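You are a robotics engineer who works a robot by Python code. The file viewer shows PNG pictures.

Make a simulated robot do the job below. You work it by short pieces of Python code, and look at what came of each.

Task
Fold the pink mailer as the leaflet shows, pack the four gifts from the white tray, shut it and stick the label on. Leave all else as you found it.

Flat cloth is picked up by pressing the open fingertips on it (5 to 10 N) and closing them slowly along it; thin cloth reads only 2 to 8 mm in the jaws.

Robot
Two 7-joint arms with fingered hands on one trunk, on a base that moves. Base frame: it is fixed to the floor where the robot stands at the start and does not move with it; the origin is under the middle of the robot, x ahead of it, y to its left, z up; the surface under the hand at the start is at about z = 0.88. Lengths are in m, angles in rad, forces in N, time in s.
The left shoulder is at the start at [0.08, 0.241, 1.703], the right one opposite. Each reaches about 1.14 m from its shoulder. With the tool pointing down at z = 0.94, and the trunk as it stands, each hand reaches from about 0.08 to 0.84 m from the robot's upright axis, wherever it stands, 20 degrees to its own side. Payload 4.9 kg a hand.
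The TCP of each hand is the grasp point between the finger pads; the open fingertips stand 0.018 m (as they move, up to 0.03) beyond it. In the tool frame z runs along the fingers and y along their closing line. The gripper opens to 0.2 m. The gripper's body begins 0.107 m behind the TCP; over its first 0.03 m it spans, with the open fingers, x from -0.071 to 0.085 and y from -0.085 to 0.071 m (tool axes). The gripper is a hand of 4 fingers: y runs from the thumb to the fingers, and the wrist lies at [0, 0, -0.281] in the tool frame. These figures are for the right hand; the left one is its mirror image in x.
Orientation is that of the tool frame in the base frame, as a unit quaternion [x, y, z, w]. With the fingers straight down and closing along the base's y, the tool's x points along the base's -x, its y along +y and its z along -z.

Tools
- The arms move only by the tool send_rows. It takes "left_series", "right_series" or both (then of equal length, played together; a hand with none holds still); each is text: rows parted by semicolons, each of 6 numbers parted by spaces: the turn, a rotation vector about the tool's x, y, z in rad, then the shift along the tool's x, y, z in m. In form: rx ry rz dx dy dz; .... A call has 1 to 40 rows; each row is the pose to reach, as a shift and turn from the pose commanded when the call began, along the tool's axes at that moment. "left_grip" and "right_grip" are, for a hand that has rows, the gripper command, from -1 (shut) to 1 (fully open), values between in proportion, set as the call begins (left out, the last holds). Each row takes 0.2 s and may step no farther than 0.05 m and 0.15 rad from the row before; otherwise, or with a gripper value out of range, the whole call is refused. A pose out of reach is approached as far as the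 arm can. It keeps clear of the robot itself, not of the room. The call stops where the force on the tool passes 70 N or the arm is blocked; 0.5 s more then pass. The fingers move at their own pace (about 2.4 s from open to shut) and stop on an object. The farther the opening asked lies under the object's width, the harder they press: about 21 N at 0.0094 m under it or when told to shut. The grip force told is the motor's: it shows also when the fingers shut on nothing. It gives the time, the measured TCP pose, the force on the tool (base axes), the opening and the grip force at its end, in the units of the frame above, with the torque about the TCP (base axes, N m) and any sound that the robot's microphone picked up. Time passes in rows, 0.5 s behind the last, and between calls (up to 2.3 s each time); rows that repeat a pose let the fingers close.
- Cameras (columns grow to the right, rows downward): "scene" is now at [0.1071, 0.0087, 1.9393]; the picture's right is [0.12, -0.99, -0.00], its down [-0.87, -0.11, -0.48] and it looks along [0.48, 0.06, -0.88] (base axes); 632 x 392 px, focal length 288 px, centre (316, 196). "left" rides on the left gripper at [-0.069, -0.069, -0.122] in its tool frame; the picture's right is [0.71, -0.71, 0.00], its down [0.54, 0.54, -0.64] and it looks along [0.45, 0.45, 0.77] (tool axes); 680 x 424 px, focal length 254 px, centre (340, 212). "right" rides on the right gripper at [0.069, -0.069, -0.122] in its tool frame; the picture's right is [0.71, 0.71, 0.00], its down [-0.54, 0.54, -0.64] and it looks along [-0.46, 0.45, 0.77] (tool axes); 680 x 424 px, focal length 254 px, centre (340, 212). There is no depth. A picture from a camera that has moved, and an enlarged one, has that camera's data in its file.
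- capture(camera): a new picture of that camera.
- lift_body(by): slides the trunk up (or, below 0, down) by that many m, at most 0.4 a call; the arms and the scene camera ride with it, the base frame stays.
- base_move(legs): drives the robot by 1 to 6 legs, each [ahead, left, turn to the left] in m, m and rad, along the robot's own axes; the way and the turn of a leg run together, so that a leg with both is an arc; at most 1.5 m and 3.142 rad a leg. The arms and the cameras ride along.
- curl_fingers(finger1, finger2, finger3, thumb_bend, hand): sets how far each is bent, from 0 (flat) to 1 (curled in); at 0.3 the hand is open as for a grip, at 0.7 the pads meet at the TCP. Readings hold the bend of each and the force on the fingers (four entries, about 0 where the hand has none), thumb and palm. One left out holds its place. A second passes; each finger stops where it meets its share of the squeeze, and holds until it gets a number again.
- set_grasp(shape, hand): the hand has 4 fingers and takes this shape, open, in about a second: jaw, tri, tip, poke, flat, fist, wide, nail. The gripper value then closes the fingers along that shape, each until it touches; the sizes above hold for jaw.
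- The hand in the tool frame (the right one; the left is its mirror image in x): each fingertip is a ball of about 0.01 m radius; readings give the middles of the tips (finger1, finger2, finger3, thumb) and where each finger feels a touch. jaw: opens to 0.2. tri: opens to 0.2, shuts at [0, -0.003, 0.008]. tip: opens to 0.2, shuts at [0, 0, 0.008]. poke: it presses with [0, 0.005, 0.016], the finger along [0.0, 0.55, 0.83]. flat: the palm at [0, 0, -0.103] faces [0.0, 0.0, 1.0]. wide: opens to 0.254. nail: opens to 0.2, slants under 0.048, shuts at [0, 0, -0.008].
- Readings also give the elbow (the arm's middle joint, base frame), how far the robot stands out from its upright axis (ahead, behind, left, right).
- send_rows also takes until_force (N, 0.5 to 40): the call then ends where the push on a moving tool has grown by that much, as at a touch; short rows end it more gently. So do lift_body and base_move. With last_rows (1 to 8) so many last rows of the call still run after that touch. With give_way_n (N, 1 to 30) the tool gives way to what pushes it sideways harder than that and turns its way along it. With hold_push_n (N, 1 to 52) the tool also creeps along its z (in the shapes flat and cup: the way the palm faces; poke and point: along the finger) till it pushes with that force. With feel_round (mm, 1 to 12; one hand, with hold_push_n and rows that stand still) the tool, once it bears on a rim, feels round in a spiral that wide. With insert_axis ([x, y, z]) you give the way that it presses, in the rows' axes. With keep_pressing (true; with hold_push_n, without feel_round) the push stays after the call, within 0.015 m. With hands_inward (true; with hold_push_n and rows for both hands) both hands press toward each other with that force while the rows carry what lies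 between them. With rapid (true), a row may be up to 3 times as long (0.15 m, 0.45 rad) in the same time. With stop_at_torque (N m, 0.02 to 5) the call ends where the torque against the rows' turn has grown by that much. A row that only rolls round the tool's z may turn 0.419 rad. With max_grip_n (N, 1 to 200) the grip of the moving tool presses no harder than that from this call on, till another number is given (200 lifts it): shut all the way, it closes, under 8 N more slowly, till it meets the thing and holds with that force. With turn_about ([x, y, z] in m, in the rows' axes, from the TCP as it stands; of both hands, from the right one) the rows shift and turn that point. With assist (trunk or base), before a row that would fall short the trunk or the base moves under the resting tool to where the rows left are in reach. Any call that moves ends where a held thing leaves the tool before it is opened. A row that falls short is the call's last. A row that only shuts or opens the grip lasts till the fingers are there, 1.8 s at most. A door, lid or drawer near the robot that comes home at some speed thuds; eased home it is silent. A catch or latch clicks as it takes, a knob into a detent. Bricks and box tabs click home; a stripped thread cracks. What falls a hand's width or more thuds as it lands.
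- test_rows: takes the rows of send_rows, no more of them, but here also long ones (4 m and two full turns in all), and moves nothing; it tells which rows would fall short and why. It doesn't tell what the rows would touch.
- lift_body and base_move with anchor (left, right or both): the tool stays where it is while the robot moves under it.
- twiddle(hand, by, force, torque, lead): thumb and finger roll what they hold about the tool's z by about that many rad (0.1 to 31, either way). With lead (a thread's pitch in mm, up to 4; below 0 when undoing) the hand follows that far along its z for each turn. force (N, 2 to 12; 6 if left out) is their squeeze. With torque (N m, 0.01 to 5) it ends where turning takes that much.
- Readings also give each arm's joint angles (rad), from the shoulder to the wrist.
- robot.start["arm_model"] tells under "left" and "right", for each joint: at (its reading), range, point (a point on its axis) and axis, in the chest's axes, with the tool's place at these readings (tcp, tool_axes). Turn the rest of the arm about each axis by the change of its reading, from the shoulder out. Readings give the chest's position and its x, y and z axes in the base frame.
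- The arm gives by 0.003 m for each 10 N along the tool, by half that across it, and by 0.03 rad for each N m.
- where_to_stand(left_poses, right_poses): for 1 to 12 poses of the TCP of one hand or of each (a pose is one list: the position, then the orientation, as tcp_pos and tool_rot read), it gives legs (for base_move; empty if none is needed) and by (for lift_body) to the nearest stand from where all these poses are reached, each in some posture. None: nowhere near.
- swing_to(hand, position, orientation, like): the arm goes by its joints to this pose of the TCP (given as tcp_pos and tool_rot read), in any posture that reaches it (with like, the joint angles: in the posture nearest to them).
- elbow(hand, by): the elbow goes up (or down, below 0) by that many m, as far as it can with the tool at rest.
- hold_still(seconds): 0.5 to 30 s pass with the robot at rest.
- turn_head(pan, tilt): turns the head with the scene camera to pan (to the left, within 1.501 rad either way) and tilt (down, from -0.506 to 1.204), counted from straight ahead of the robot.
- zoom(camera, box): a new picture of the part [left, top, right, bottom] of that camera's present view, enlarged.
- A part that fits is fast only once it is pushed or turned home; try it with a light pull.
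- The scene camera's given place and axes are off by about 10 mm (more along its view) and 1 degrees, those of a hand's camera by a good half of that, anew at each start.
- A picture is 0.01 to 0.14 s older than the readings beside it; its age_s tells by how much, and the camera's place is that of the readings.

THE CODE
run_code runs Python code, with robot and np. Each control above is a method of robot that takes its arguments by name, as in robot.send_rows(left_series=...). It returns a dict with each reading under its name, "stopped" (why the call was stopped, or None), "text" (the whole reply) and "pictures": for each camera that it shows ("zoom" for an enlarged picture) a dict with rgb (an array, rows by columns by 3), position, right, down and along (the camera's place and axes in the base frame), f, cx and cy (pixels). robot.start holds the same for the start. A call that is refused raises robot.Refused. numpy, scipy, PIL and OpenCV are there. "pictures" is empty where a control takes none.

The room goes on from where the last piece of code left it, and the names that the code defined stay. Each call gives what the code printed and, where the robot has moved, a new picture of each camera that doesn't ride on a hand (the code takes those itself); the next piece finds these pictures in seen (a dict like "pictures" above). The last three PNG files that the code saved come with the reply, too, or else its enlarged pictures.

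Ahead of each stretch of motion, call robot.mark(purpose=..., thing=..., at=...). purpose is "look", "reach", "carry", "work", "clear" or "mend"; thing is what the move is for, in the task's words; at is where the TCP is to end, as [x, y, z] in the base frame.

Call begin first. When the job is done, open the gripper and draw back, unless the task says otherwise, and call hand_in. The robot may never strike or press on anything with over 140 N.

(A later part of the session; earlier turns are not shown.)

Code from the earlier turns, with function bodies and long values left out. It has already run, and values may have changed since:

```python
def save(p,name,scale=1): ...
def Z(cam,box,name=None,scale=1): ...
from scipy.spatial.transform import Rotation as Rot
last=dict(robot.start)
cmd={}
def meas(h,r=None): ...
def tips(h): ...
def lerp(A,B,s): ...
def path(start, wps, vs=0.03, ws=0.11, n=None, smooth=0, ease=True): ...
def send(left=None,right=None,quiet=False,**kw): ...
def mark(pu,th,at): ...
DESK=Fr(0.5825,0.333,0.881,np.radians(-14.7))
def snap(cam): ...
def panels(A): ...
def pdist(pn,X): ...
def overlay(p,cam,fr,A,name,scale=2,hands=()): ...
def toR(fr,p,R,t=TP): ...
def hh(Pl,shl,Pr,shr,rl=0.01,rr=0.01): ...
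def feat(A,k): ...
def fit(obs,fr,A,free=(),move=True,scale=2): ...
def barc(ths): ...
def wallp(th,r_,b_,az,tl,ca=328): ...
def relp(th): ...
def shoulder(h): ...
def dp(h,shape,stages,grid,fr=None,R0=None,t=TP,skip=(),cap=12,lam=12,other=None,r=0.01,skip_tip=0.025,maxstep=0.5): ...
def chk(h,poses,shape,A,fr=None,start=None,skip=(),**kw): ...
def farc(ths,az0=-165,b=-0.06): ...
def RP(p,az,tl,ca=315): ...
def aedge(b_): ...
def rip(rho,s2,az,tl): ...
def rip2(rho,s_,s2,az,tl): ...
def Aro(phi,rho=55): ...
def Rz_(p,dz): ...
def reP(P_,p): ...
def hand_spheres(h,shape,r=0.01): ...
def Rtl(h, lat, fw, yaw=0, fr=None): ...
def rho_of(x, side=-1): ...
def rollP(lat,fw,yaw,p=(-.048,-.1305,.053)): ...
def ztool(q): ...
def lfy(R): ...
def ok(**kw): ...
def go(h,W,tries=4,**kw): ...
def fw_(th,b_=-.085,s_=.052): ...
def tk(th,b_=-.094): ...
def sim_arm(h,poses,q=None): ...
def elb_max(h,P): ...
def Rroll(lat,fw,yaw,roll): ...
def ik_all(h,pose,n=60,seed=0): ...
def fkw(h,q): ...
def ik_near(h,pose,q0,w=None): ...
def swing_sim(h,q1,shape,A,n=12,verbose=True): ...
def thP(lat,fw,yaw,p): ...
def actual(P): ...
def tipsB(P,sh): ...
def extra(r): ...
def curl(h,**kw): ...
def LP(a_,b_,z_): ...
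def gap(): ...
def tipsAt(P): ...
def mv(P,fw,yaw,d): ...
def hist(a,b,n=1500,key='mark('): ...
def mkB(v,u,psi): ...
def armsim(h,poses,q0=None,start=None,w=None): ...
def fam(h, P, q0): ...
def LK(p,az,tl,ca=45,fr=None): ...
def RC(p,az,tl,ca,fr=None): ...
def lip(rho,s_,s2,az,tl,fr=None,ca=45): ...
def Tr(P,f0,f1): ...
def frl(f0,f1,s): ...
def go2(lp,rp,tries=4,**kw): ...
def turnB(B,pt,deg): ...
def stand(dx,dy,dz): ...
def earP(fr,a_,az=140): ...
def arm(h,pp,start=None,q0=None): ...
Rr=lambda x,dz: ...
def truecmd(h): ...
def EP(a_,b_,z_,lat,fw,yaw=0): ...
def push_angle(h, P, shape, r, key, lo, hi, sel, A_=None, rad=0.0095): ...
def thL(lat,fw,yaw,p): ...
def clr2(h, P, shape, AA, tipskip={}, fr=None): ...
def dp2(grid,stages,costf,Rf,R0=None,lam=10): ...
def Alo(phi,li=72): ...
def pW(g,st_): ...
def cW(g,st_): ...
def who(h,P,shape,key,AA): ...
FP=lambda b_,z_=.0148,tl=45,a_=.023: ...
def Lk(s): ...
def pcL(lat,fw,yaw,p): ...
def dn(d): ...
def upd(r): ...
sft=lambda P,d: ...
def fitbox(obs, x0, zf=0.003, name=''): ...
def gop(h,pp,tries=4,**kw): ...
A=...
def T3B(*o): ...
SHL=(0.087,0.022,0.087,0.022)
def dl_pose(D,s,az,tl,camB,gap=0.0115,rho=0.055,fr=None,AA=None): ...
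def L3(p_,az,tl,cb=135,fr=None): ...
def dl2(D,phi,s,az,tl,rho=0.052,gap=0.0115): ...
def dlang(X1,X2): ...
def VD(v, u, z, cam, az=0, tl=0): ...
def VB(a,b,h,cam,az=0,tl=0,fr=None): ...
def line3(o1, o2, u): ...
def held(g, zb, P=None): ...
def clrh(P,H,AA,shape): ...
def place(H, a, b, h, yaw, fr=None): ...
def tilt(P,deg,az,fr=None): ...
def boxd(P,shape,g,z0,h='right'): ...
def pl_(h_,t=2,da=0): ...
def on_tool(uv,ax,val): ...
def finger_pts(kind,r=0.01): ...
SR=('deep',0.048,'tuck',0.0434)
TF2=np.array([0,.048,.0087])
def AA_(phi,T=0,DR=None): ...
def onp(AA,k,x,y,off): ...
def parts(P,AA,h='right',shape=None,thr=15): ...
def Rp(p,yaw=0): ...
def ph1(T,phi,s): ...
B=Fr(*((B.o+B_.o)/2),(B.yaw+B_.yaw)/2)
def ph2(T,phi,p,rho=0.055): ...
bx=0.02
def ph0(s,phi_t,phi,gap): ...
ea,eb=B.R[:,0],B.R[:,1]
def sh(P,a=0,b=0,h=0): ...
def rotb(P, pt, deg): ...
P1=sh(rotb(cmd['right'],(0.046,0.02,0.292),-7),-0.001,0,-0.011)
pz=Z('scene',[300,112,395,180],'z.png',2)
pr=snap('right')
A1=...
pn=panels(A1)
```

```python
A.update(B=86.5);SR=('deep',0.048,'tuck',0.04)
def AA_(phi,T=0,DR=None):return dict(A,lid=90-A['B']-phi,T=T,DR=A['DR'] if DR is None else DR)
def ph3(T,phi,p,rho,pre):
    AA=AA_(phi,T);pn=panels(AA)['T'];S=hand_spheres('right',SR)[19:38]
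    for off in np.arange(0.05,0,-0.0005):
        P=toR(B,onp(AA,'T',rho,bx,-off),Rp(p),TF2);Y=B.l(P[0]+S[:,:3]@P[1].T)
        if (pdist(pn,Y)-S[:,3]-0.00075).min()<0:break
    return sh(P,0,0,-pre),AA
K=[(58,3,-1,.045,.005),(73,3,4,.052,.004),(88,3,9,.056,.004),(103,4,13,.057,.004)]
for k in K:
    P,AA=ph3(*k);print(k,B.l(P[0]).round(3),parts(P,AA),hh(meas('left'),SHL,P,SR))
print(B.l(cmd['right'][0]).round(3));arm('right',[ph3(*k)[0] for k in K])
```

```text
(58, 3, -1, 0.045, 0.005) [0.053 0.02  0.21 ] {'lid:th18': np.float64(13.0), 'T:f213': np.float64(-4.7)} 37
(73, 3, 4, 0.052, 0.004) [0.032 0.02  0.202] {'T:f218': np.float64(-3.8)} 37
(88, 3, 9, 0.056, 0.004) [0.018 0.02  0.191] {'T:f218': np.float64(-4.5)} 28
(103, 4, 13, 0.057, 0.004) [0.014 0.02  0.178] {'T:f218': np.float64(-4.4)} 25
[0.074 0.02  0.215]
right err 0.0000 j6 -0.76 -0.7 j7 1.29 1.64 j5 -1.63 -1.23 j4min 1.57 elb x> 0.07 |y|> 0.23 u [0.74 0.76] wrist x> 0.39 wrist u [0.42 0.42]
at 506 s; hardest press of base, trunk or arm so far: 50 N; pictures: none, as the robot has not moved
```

```python
Pm=meas('right');edge_t=Pm[1].T@(B.w(0.0426,0.0215,0.2797)-Pm[0]);print(edge_t)
def ph4(T,phi,p,b_=0.02,pre=0.004):
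    AA=AA_(phi,T);pt=onp(AA,'T',0.073,b_,0);P=toR(B,pt,Rp(p),edge_t)
    return sh(P,0,0,-pre),AA
for k in [(44,3.5,-3.8),(56,4,-9),(68,5,-15),(80,6,-20),(80,10,-18),(92,10,-24)]:
    P,AA=ph4(*k);print(k,B.l(P[0]).round(3),parts(P,AA,thr=14),hh(meas('left'),SHL,P,SR),DESK.l(P[0]+P[1]@[0,0,-.281]).round(3))
arm('right',[ph4(*k)[0] for k in [(56,4,-9),(68,5,-15),(80,6,-20)]])
```

```text
[-0.00099136  0.06247135 -0.02586316]
(44, 3.5, -3.8) [0.073 0.021 0.216] {'lid:th18': np.float64(-7.6), 'T:f212': np.float64(-11.7)} 22 [-0.09  -0.413  0.199]
(56, 4, -9) [0.069 0.021 0.209] {'lid:th18': np.float64(-7.3), 'T:f212': np.float64(-11.4)} 15 [-0.091 -0.413  0.166]
(68, 5, -15) [0.07  0.021 0.201] {'lid:th18': np.float64(-11.0), 'T:f212': np.float64(-11.0), 'LI:body20': np.float64(12.7)} 7 [-0.084 -0.411  0.129]
(80, 6, -20) [0.072 0.021 0.191] {'F:body13': np.float64(-0.0), 'lid:th17': np.float64(-11.1), 'T:f213': np.float64(-10.9), 'LO:body20': np.float64(10.6), 'LI:body20': np.float64(4.7)} 3 [-0.075 -0.409  0.096]
(80, 10, -18) [0.083 0.021 0.193] {'F:body13': np.float64(9.6), 'lid:th16': np.float64(-11.8), 'T:f212': np.float64(-10.9), 'LO:body20': np.float64(11.6), 'LI:body20': np.float64(5.9)} 3 [-0.068 -0.408  0.108]
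(92, 10, -24) [0.084 0.021 0.183] {'F:body17': np.float64(-11.4), 'B:th8': np.float64(8.4), 'lid:th13': np.float64(-12.0), 'T:f213': np.float64(-11.4), 'LO:body20': np.float64(10.5), 'LI:body20': np.float64(4.5)} 12 [-0.056 -0.405  0.07 ]
right err 0.0000 j6 -0.97 -0.79 j7 2.11 2.36 j5 -2.32 -2.1 j4min 1.09 elb x> 0.12 |y|> 0.2 u [0.7  0.72] wrist x> 0.44 wrist u [0.41 0.41]
at 506 s; hardest press of base, trunk or arm so far: 50 N; pictures: none, as the robot has not moved
```

```python
def ph5(T,phi,p,rho=0.038,pre=0.005):
    AA=AA_(phi,T);pn=panels(AA)['T'];return toR(B,onp(AA,'T',rho,0.02,-(0.0105-pre)),Rp(p),TF2),AA
KK=[ph4(56,4,-7)]+[ph5(*k) for k in((68,5,-6),(80,5,1),(92,5,7),(104,5,12))]
for P,AA in KK:print(AA['T'],B.l(P[0]).round(3),parts(P,AA,thr=14),hh(meas('left'),SHL,P,SR))
arm('right',[k[0] for k in KK])
```

```text
56 [0.067 0.021 0.207] {'lid:th18': np.float64(-4.0), 'T:f212': np.float64(-11.5)} 18
68 [0.059 0.02  0.199] {'lid:th18': np.float64(5.6), 'T:f213': np.float64(-8.5)} 24
80 [0.049 0.02  0.192] {'T:f218': np.float64(-5.5)} 39
92 [0.042 0.02  0.186] {'T:f218': np.float64(-5.5)} 39
104 [0.037 0.02  0.179] {'T:f218': np.float64(-5.4)} 35
right err 0.0000 j6 -0.73 -0.7 j7 1.31 1.86 j5 -1.84 -1.25 j4min 1.46 elb x> 0.08 |y|> 0.22 u [0.73 0.75] wrist x> 0.41 wrist u [0.42 0.42]
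at 506 s; hardest press of base, trunk or arm so far: 50 N; pictures: none, as the robot has not moved
```

```python
r=gop('right',path(cmd['right'],[k[0] for k in KK[:3]],vs=.007,ws=.06,smooth=1));print(last['right_fingertips'],B.l(tips('right')).round(4))
pz=Z('scene',[300,112,395,180],'z.png',2);pr=snap('right');save(pr,'r.png',2)
```

```text
resume from 0
t 508.3 stopped: None
  | right joints allow a turn about the tool's z of: [1.222, -4.538]
  | hardest press of base, trunk or arm so far: 50 N
  | stops so far: 3
  left tcp [0.514, 0.0962, 0.9403] F [-6.3, 2.8, 16.0] M [-0.96, -1.44, 0.01] w 0.0751 ff [0.0, 0.1, 16.5, 0.1, 0.0, 0.1] q [-0.328, -0.042, 0.396, 1.796, 0.452, -1.592, -2.251] elb [0.0514, 0.1814, 1.1588] dcmd [ 0.6 -0.5  5.6]
  right tcp [0.6475, -0.0561, 1.0754] F [-0.1, -0.5, 5.5] M [0.03, 0.09, -0.01] w 0.1018 ff [0.0, 4.8, 0.1, 0.0, 0.0, 0.1] q [-0.447, -0.051, -0.202, 1.538, -1.658, -0.696, 1.684] elb [0.0431, -0.2945, 1.154] dcmd [ 0.3 -0.6  0.6]
[[-0.0212, 0.0018, -0.1016], [0.0044, 0.047, 0.0083], [0.0263, -0.0014, -0.047], [-0.0003, -0.039, 0.0055]] [[-0.0517 -0.0022  0.1962]
 [ 0.0588  0.0237  0.2398]
 [ 0.0027  0.0455  0.1923]
 [ 0.0547  0.0193  0.1538]]
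at 509 s; hardest press of base, trunk or arm so far: 50 N; pictures: scene, z.png, r.png
```

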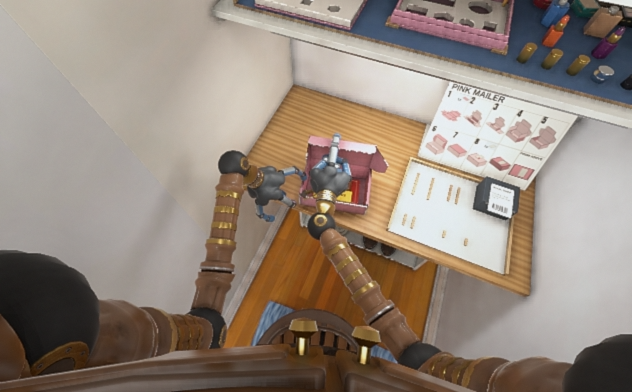

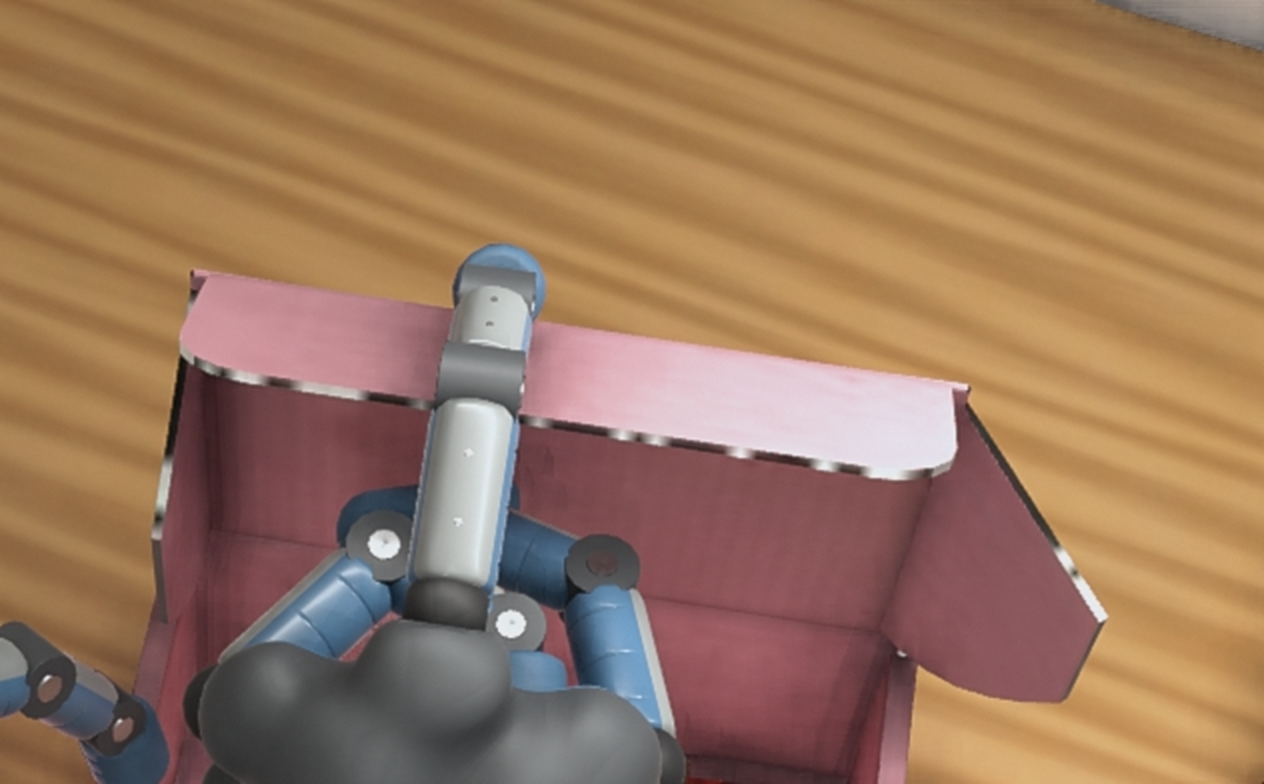

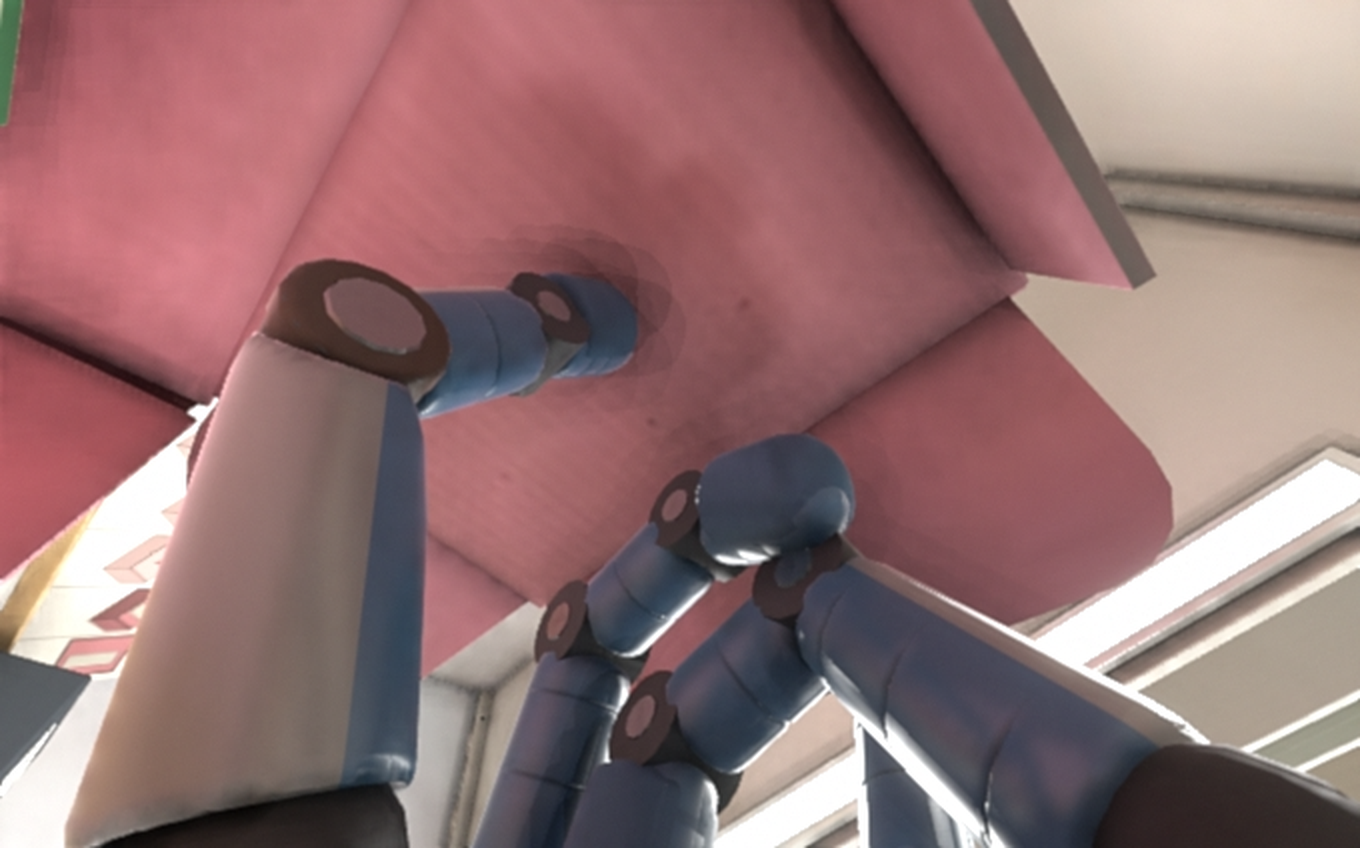

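```python
_,A1=fit([(pz,'scene',{('lid',2):(192,270),('lid',1):(969,387),('DL',5):(157,538),('DR',5):(1103,619),('DR',4):(1063,700),('T',4):(222,373),('T',3):(912,474)}),(pr,'right',{('lid',2):(1028,283),('lid',1):(540,604),('DL',5):(1143,280),('T',4):(1150,568)})],B,dict(A,T=50),free=('lid','DL','DR','T','B'),move=False)
pn=panels(A1);print('hinge',pn['lid'][0].round(4),'crease',pn['T'][0].round(4),'tip',(pn['T'][0]+.073*pn['T'][1]).round(4))
print(T3B((pz,'scene',969,387),(pr,'right',540,604)),T3B((pz,'scene',192,270),(pr,'right',1028,283)),T3B((pz,'scene',222,373),(pr,'right',1150,568)))
print(last['right_force'],last['right_moment'],[k for k in last if 'touch' in k],r['text'][:200]);print([l for l in r['text'].split('\n') if 'touch' in l])
Z('scene',[355,150,385,172],'z.png',2)
```

```text
fit [ 0.1171 -0.3894  0.0015] yaw 12.2 {'lid': 14.0, 'DL': 90.0, 'DR': 44.7, 'T': 50.0, 'B': 84.2} rms 3.69
hinge [0.0843 0.     0.0754] crease [0.063  0.     0.2238] tip [0.0009 0.     0.2623]
(array([ 0.0628, -0.111 ,  0.225 ]), array([0.0002, 0.0002])) (array([0.0636, 0.1108, 0.2258]), array([0.001, 0.001])) (array([0.0012, 0.0909, 0.2615]), array([0.0012, 0.0012]))
[-0.1, -0.5, 5.5] [0.03, 0.09, -0.01] ['left_touch', 'right_touch'] time: 508.3
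left_tcp_pos: [0.514, 0.0962, 0.9403]
left_tool_rot: [0.921, -0.314, 0.154, 0.17]
left_force: [-6.3, 2.8, 16.0]
left_still pressing with: 17
left_moment: [-0.96, -1.44, 0.01]
left_grip_wid
['left_touch: [-, -, [0.0968, -0.0053, 0.0163], -]', 'right_touch: [-, [0.0037, 0.0388, 0.0038], -, -]']
at 509 s; hardest press of base, trunk or arm so far: 50 N; pictures: z.png
```

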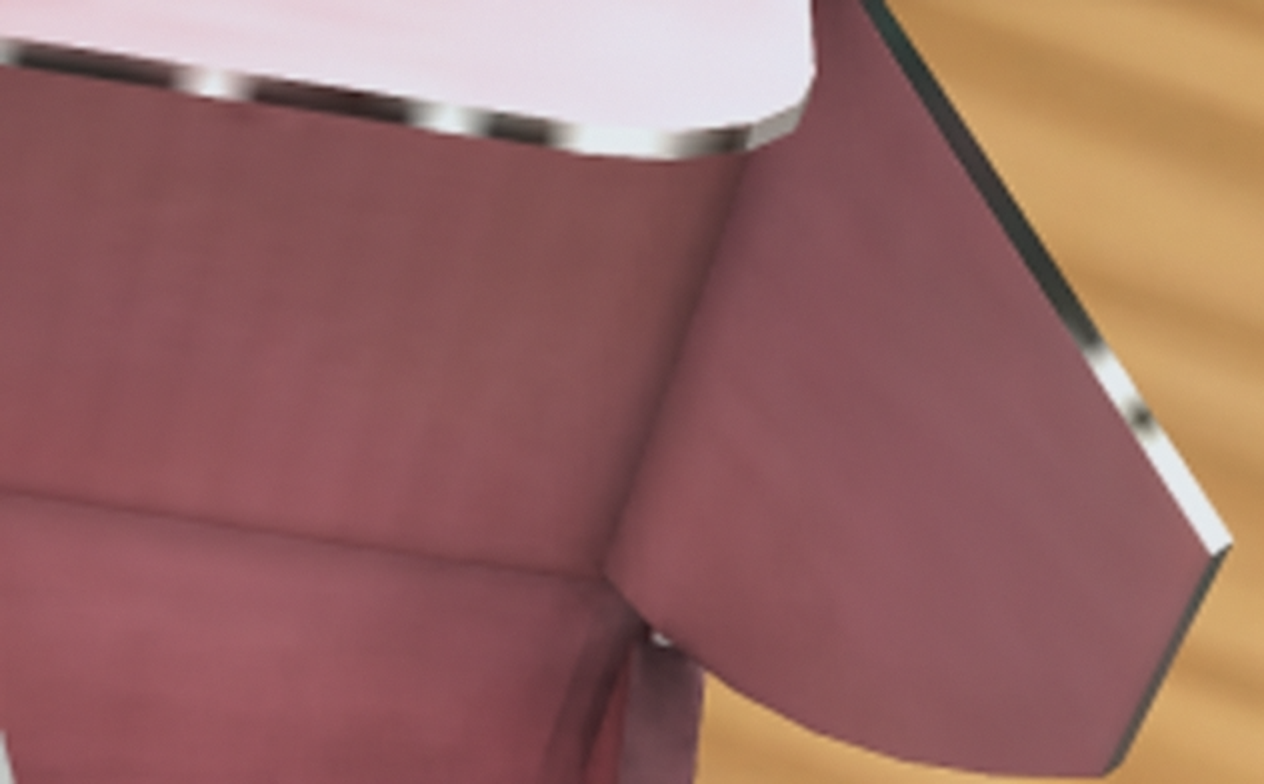

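```python
P1=toR(B,(0.055,0.02,0.286),Rp(14),TF2)
mark('mend','tuck flap',P1[0])
r=gop('right',path(cmd['right'],[P1],vs=.012,ws=.06));print(last['right_fingertips'],B.l(tips('right')).round(4))
pz=Z('scene',[300,112,395,180],'z.png',2);pr=snap('right');save(pr,'r.png',2)
```

```text
t 510.4 stopped: None
  | right joints allow a turn about the tool's z of: [1.92, -4.014]
  | hardest press of base, trunk or arm so far: 50 N
  | stops so far: 3
  left tcp [0.5148, 0.0961, 0.939] F [-2.7, 1.8, 14.8] M [-0.92, -1.39, -0.02] w 0.0751 ff [0.0, 0.1, 16.2, 0.1, 0.0, 0.0] q [-0.328, -0.044, 0.396, 1.794, 0.454, -1.587, -2.253] elb [0.0537, 0.1816, 1.1542] dcmd [ 1.4 -0.6  4.3]
  right tcp [0.6328, -0.0552, 1.1241] F [1.5, -0.5, 0.6] M [0.01, 0.02, -0.01] w 0.1018 ff [0.0, 0.6, 0.0, 0.0, 0.1, 0.0] q [-0.436, -0.077, -0.218, 1.831, -1.051, -0.808, 1.054] elb [0.0317, -0.298, 1.1559] dcmd [ 0.1 -0.3  0.1]
[[-0.0212, 0.0018, -0.1016], [0.0029, 0.0476, 0.009], [0.0263, -0.0014, -0.047], [-0.0003, -0.039, 0.0055]] [[-0.0631 -0.0019  0.2677]
 [ 0.0552  0.0227  0.2857]
 [-0.011   0.0458  0.2514]
 [ 0.0311  0.0193  0.2024]]
at 510 s; hardest press of base, trunk or arm so far: 50 N; pictures: scene, z.png, r.png
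```

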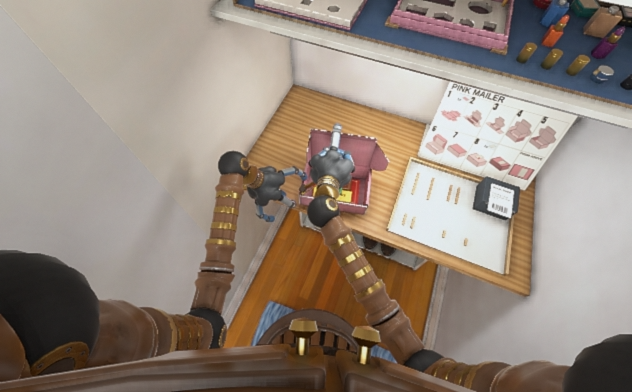

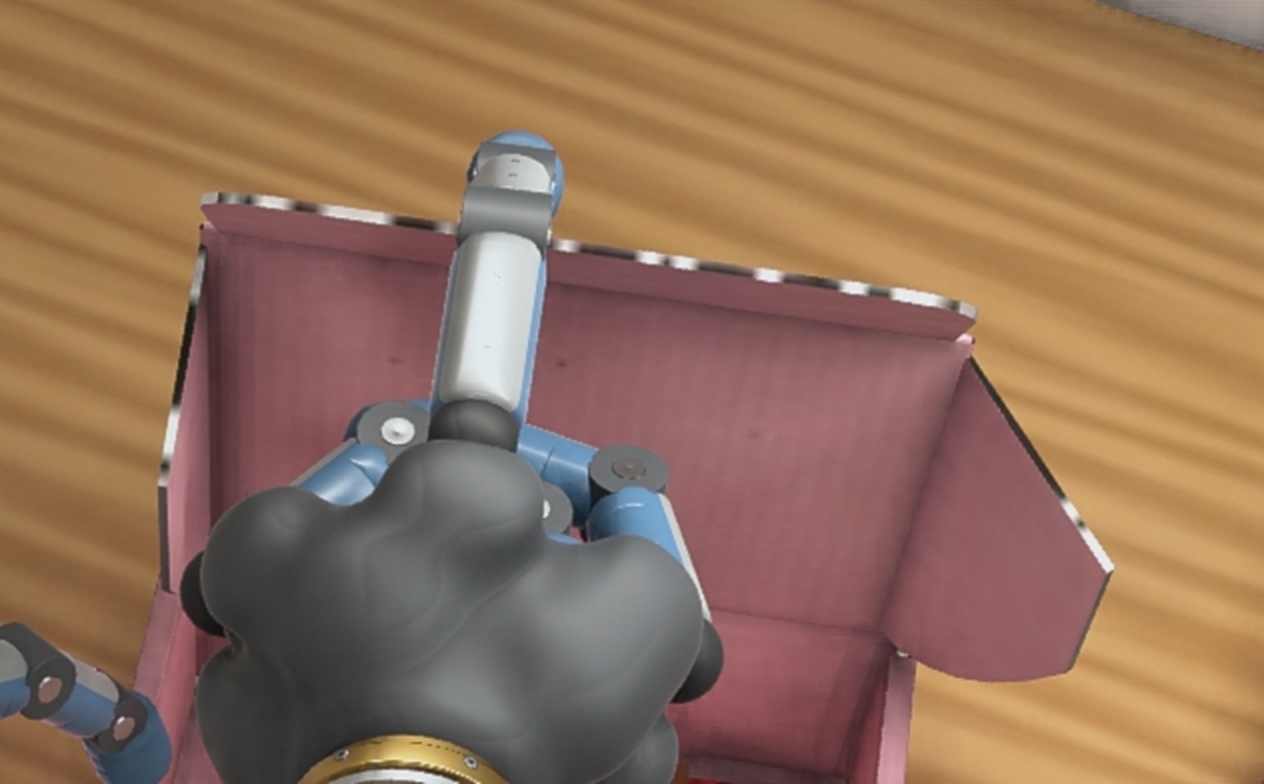

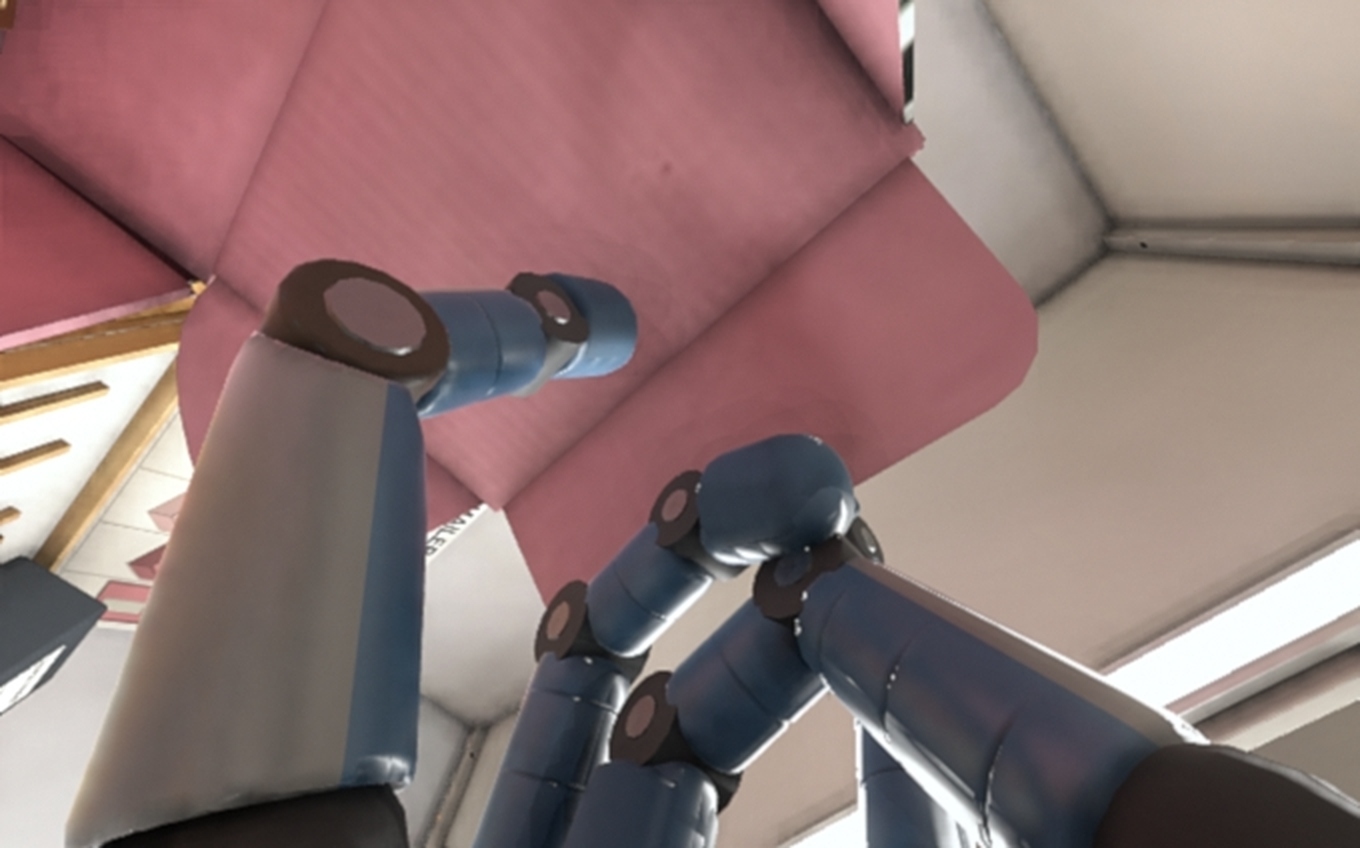

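```python
_,A1=fit([(pz,'scene',{('lid',2):(202,226),('lid',1):(974,340),('DL',5):(163,484),('DR',5):(1110,571),('DR',4):(1072,668),('T',4):(228,198),('T',3):(935,296)}),(pr,'right',{('lid',2):(925,145),('lid',1):(497,511),('T',4):(1016,393)})],B,dict(A,T=30),free=('lid','DR','T','B'),move=False)
pn=panels(A1);print('hinge',pn['lid'][0].round(4),'crease',pn['T'][0].round(4),'tip',(pn['T'][0]+.073*pn['T'][1]).round(4))
print(last['right_touch'],B.l(meas('right')[0]).round(4))
```

```text
fit [ 0.1171 -0.3894  0.0015] yaw 12.2 {'lid': 4.5, 'DR': 44.4, 'T': 32.5, 'B': 86.2} rms 3.64
hinge [0.0815 0.     0.0756] crease [0.0797 0.     0.2256] tip [0.0398 0.     0.2867]
[None, [0.0032, 0.0431, 0.0004], None, None] [0.0351 0.0197 0.2416]
at 510 s; hardest press of base, trunk or arm so far: 50 N; pictures: none, as the robot has not moved
```

```python
A.update(B=86.0)
KK=[ph5(*k) for k in((46,1,14,.063,.001),(60,2,14,.062,.002),(76,3,16,.062,.002))]
for P,AA in KK:print(AA['T'],B.l(P[0]).round(3),parts(P,AA,thr=14),hh(meas('left'),SHL,P,SR))
mark('work','tuck flap',KK[-1][0][0])
r=gop('right',path(cmd['right'],[k[0] for k in KK],vs=.009,ws=.06,smooth=1));print(last['right_touch'],B.l(tips('right')).round(4))
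pz=Z('scene',[300,112,395,180]);overlay(pz,'scene',B,KK[-1][1],'z.png');pr=snap('right');overlay(pr,'right',B,KK[-1][1],'r.png')
```

```text
46 [0.027 0.02  0.232] {'T:f217': np.float64(-1.9)} 49
60 [0.019 0.02  0.221] {'T:f218': np.float64(-2.6)} 50
76 [0.011 0.02  0.208] {'T:f218': np.float64(-2.5)} 44
t 512.0 stopped: None
  | right joints allow a turn about the tool's z of: [1.92, -4.014]
  | hardest press of base, trunk or arm so far: 50 N
  | stops so far: 3
  left tcp [0.5149, 0.0958, 0.9375] F [-3.6, 2.0, 15.7] M [-0.93, -1.4, -0.08] w 0.0751 ff [0.0, 0.1, 16.3, 0.0, 0.0, 0.1] q [-0.328, -0.042, 0.396, 1.792, 0.452, -1.587, -2.255] elb [0.0525, 0.1829, 1.1576] dcmd [ 1.5 -0.9  2.8]
  right tcp [0.6094, -0.0544, 1.0895] F [0.5, -0.6, 1.3] M [-0.02, -0.02, 0.01] w 0.1018 ff [0.1, 1.3, 0.0, 0.0, 0.0, 0.0] q [-0.445, -0.112, -0.236, 1.806, -1.084, -0.827, 1.115] elb [0.0194, -0.3053, 1.1587] dcmd [ 0.4 -0.5 -0.9]
[None, [-0.0017, 0.0349, 0.0036], None, None] [[-0.0858 -0.001   0.2364]
 [ 0.031   0.0177  0.2457]
 [-0.0338  0.0461  0.2183]
 [ 0.0064  0.0191  0.168 ]]
at 512 s; hardest press of base, trunk or arm so far: 50 N; pictures: scene, z.png, r.png
```

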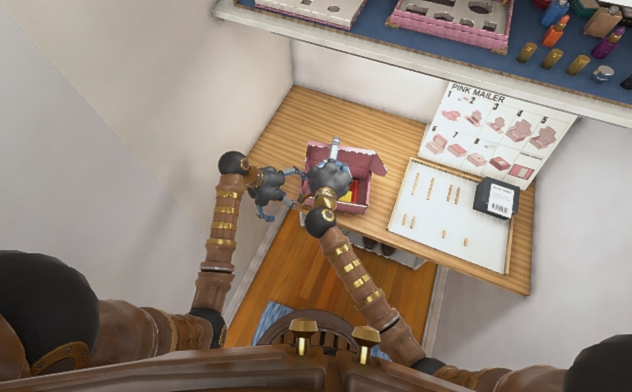

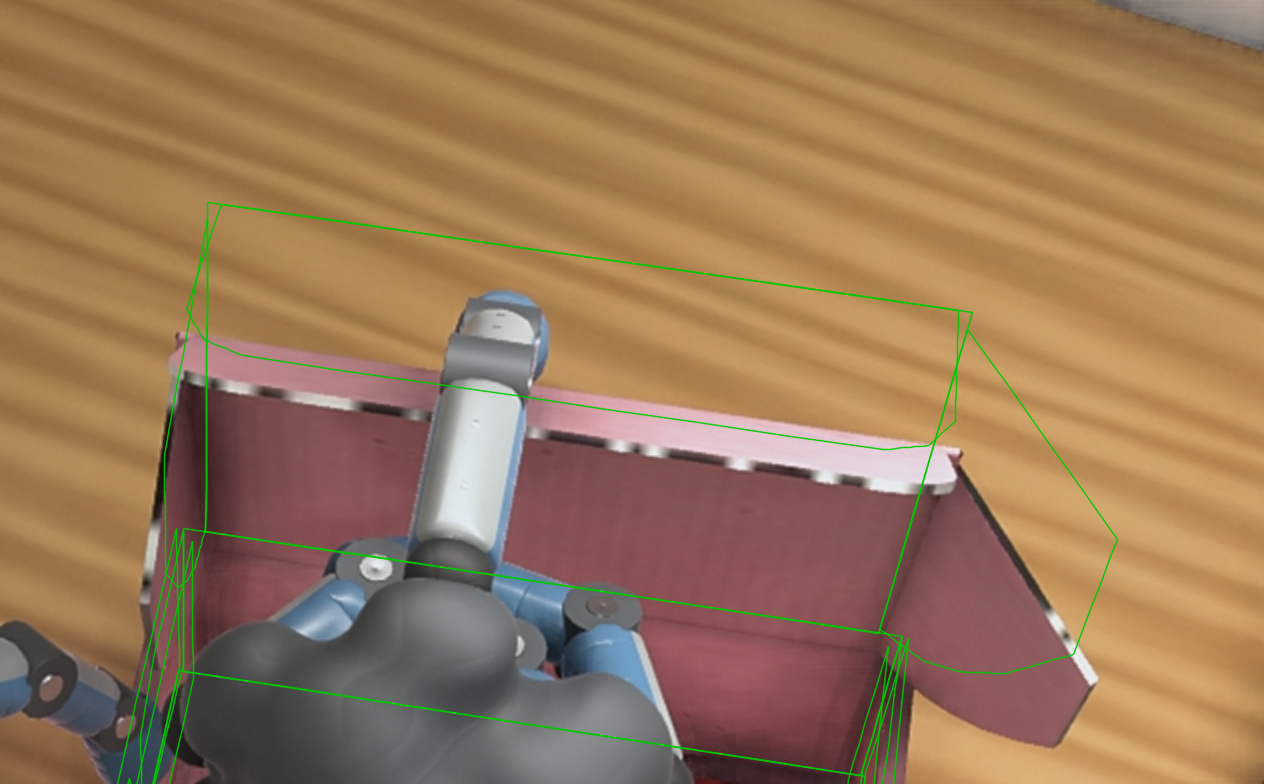

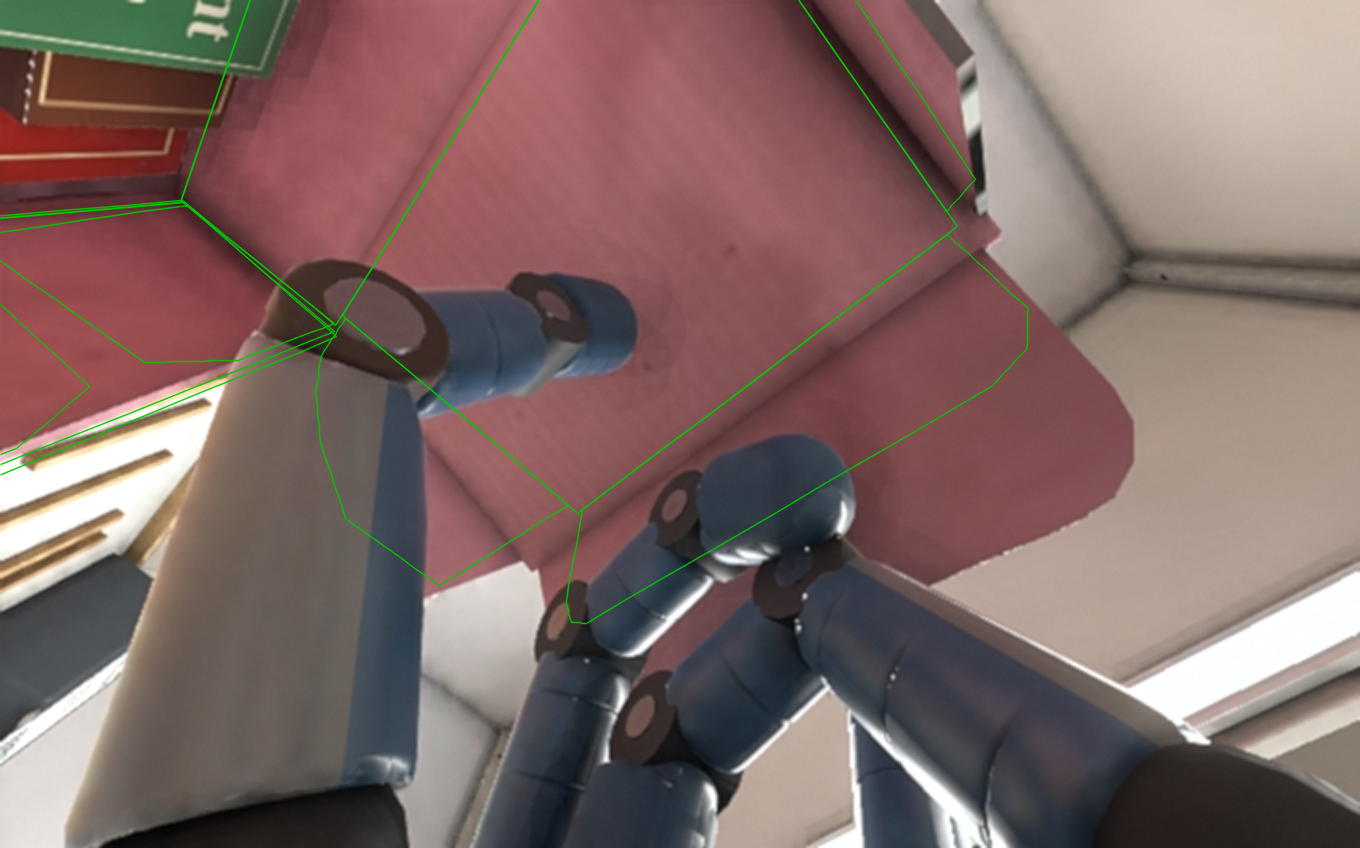

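```python
TM=np.array([0,0,0.008])
P1=toR(B,(0.055,0.02,0.280),Rp(35),TM)
Pm_=toR(B,(0.05,0.02,0.285),Rp(22),TF2)
pp=path(cmd['right'],[Pm_,P1],vs=.014,ws=.07,smooth=1)
mark('mend','tuck flap',P1[0])
r=gop('right',pp);print(last['right_touch'],B.l(tips('right')).round(4))
pz=Z('scene',[300,112,395,180],'z.png',2);pr=snap('right');save(pr,'r.png',2)
```

```text
t 514.9 stopped: None
  | right joints allow a turn about the tool's z of: [2.443, -3.665]
  | hardest press of base, trunk or arm so far: 50 N
  | stops so far: 3
  left tcp [0.5139, 0.0965, 0.9359] F [-4.8, 4.3, 14.5] M [-0.94, -1.36, -0.03] w 0.0751 ff [0.1, 0.0, 15.2, 0.0, 0.0, 0.0] q [-0.328, -0.045, 0.396, 1.792, 0.454, -1.583, -2.257] elb [0.0505, 0.1793, 1.1551] dcmd [ 0.5 -0.2  1.2]
  right tcp [0.645, -0.0561, 1.165] F [0.0, 0.9, 0.6] M [0.01, -0.05, -0.03] w 0.1018 ff [0.0, 0.1, 0.0, 0.1, 0.0, 0.0] q [-0.407, 0.096, -0.199, 1.983, -0.532, -1.278, 0.597] elb [0.1027, -0.265, 1.1615] dcmd [-1.2 -0.6 -2.1]
[None, [-0.0017, 0.0349, 0.0036], None, None] [[-0.0349 -0.0018  0.3423]
 [ 0.0807  0.0196  0.316 ]
 [ 0.0081  0.0456  0.3084]
 [ 0.0294  0.0191  0.2474]]
at 515 s; hardest press of base, trunk or arm so far: 50 N; pictures: scene, z.png, r.png
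```

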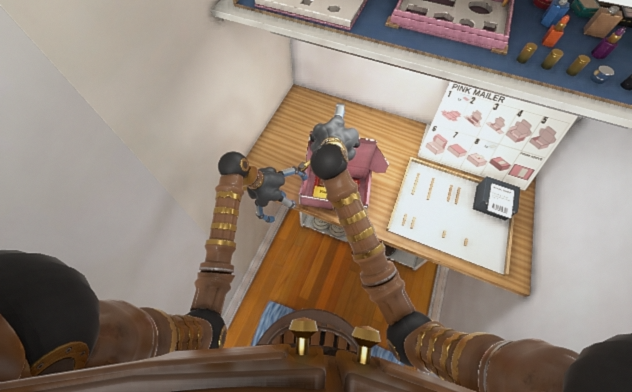

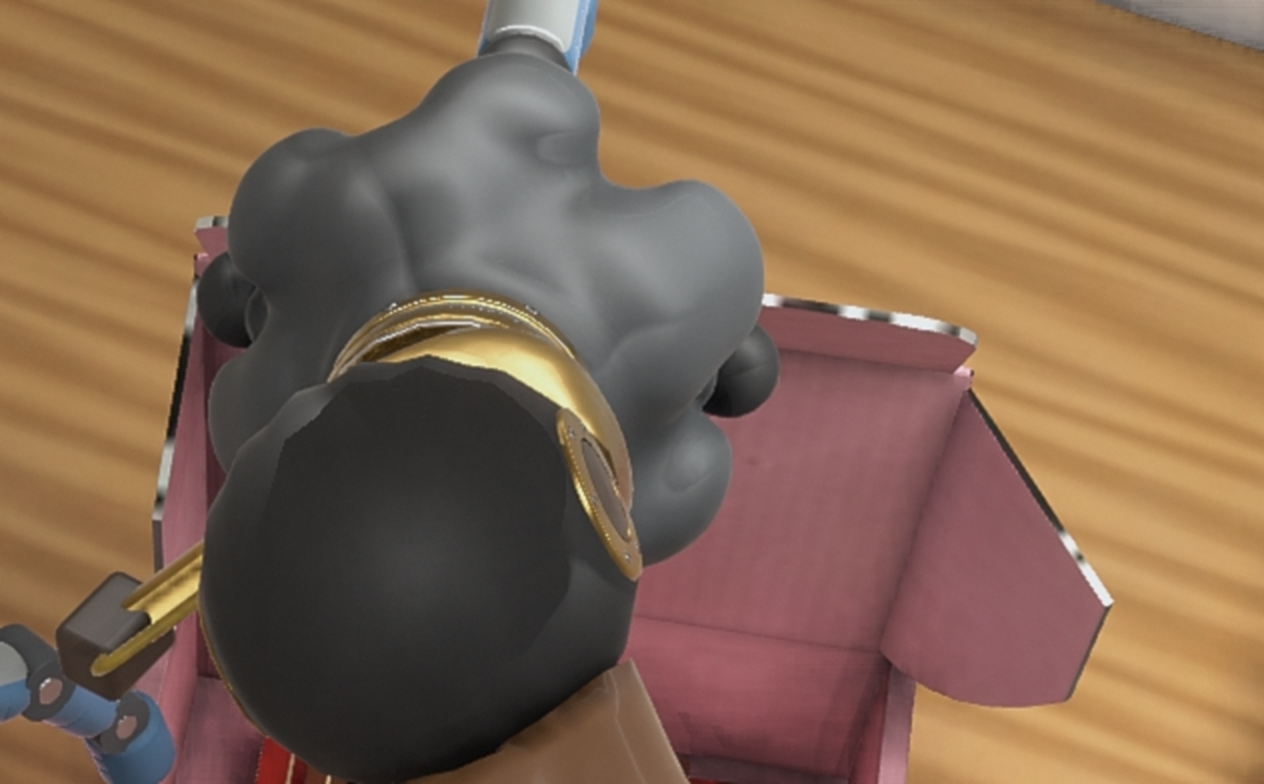

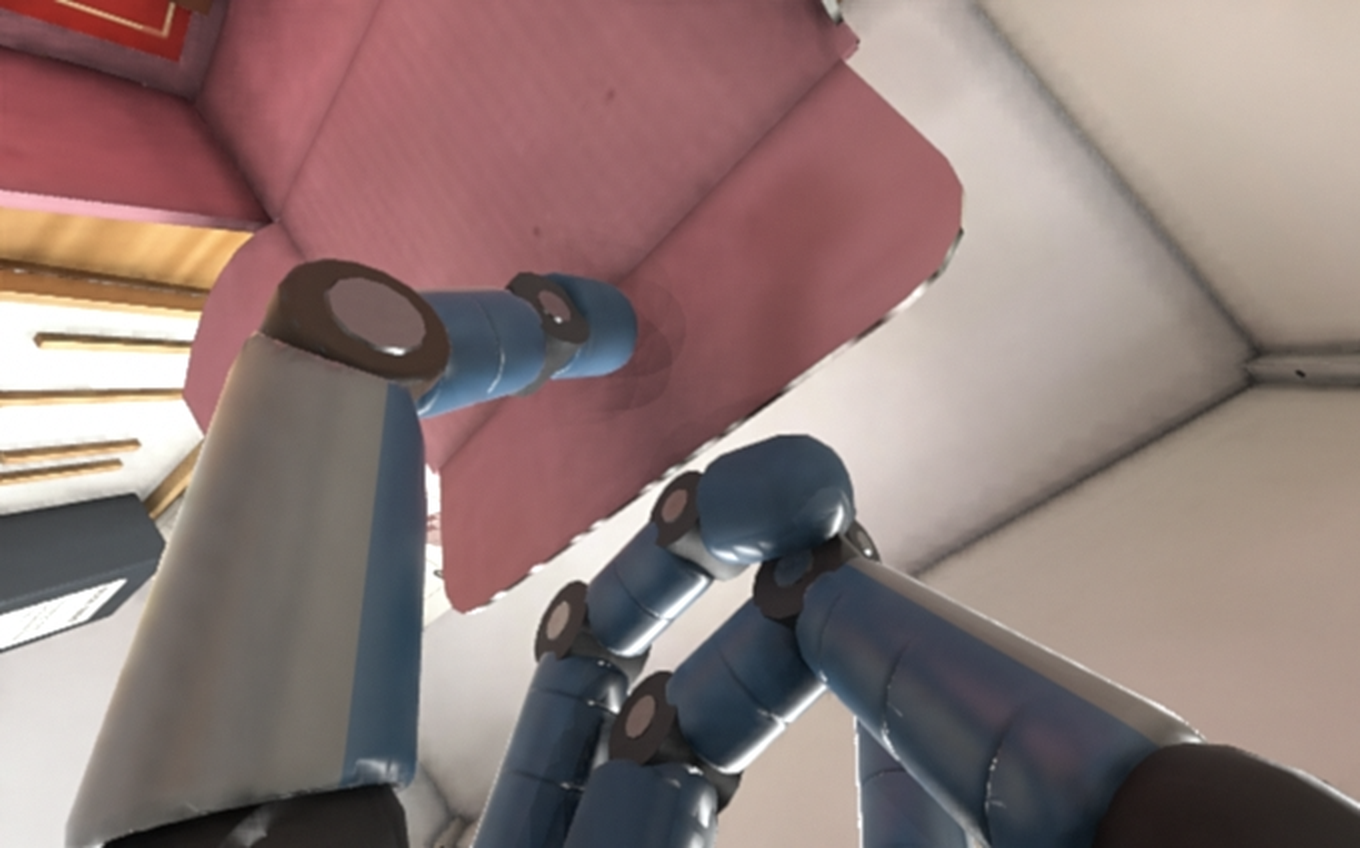

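```python
_,A1=fit([(pz,'scene',{('lid',2):(195,255),('lid',1):(973,372),('DL',5):(158,516),('DR',5):(1109,603),('DR',4):(1070,699),('T',3):(935,324)}),(pr,'right',{('lid',2):(860,42),('lid',1):(437,473),('T',4):(938,280),('T',3):(478,608)})],B,dict(A,T=25),free=('lid','DR','T','B'),move=False)
pn=panels(A1);print('hinge',pn['lid'][0].round(4),'crease',pn['T'][0].round(4),'tip',(pn['T'][0]+.073*pn['T'][1]).round(4),'grip',(pn['T'][0]+.06*pn['T'][1]).round(4))
print(T3B((pz,'scene',973,372),(pr,'right',437,473)),T3B((pz,'scene',935,324),(pr,'right',478,608)))
print(last['left_fingertips'],B.l(tips('left')).round(4),last['left_touch'])
pl=snap('left');save(pl,'l.png',2)
```

```text
fit [ 0.1171 -0.3894  0.0015] yaw 12.2 {'lid': 0.9, 'DR': 44.7, 'T': 29.3, 'B': 91.3} rms 2.53
hinge [0.0747 0.     0.0757] crease [0.0689 0.     0.2256] tip [0.0307 0.     0.2878] grip [0.0375 0.     0.2767]
(array([ 0.0671, -0.1113,  0.2268]), array([0.0001, 0.0001])) (array([ 0.0325, -0.0917,  0.2868]), array([0.0013, 0.0013]))
[[-0.0873, 0.0002, 0.0072], [-0.0002, 0.0251, 0.0082], [0.0971, -0.0003, 0.0048], [-0.0003, -0.0235, 0.0073]] [[-0.1568  0.2063  0.013 ]
 [-0.1039  0.1436  0.0514]
 [-0.0137  0.1163  0.0868]
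 [-0.075   0.1814  0.0417]] [None, None, [0.1007, -0.0049, 0.0157], None]
at 515 s; hardest press of base, trunk or arm so far: 50 N; pictures: l.png
```

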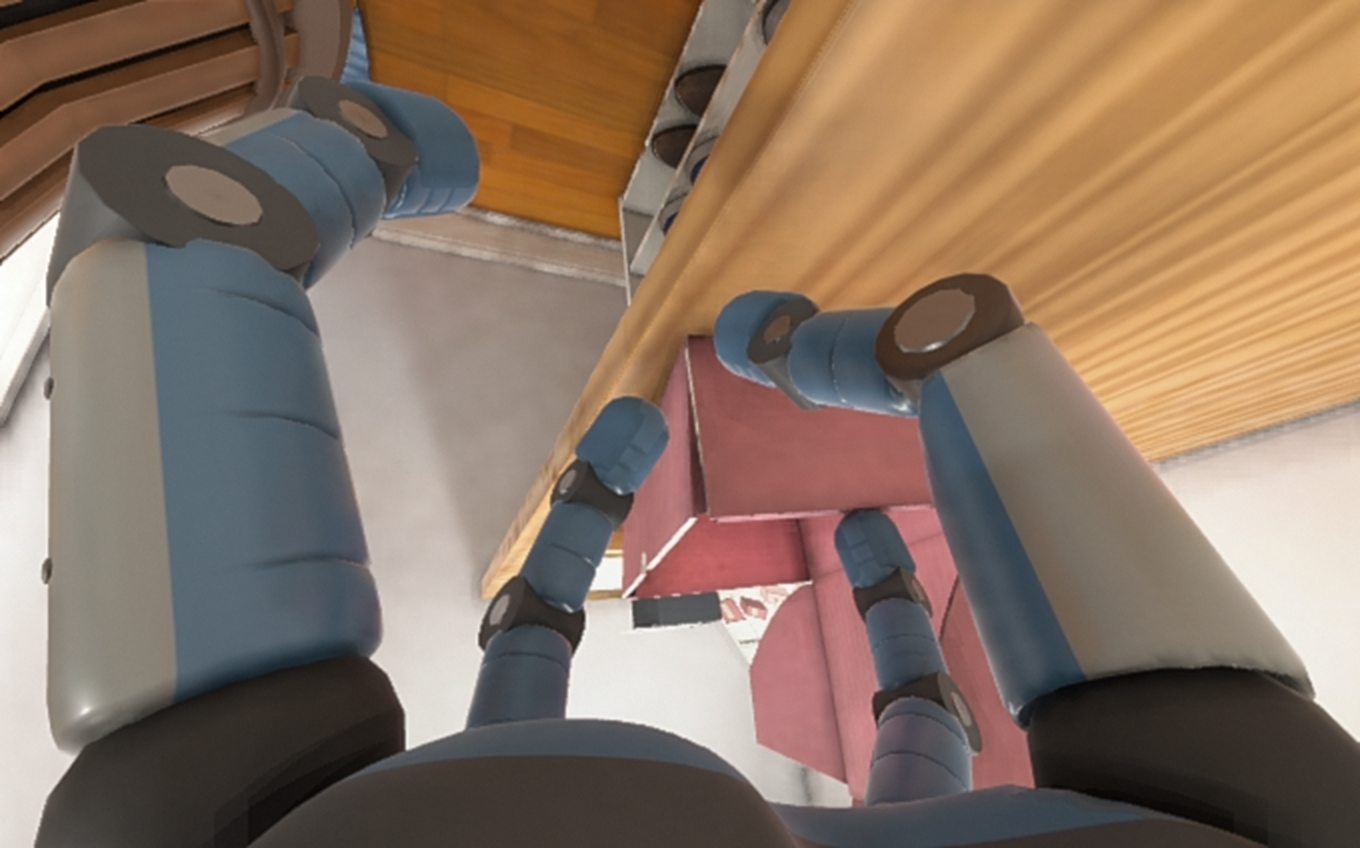

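```python
A.update(B=89.5)
P1=toR(B,(0.0365,0.02,0.275),Rp(36),TM)
mark('reach','tuck flap',P1[0])
r=send(right=[lerp(cmd['right'],P1,s) for s in(.3,.7,1)],quiet=True)
r=curl('right',finger2=0.74,thumb_bend=0.72);print(last['right_fingertips'])
if min(last['right_finger forces'][1],last['right_finger forces'][4])<3:
    r=upd(robot.hold_still(seconds=0.7));print(last['right_fingertips'],last['right_finger forces'],last['right_bend'])
print(last['right_touch'])
pr=snap('right');save(pr,'r.png',2);pz=Z('scene',[275,105,400,215]);overlay(pz,'scene',B,A1,'o.png')
```

```text
517.3 None [1.0, 0.61, 0.95, 0.7] [0.0, 0.0, 0.1, 0.1, 0.0, 0.0] [0.5, 0.1, 0.5] [[0.057, 0.0201, 0.2954], [0.0301, 0.0196, 0.2655]] []
[[-0.0212, 0.0018, -0.1016], [0.0001, 0.0312, 0.0112], [0.0263, -0.0014, -0.047], [-0.0003, -0.0088, 0.0069]]
[[-0.0212, 0.0018, -0.1016], [0.0001, 0.0169, 0.0093], [0.0263, -0.0014, -0.047], [-0.0005, -0.0023, 0.0017]] [0.0, 1.8, 0.1, 0.0, 1.2, 0.0] [1.0, 0.67, 0.95, 0.73]
[None, [-0.0003, 0.0092, 0.0046], None, [0.0002, 0.0066, 0.0047]]
at 518 s; hardest press of base, trunk or arm so far: 50 N; pictures: scene, r.png, o.png
```

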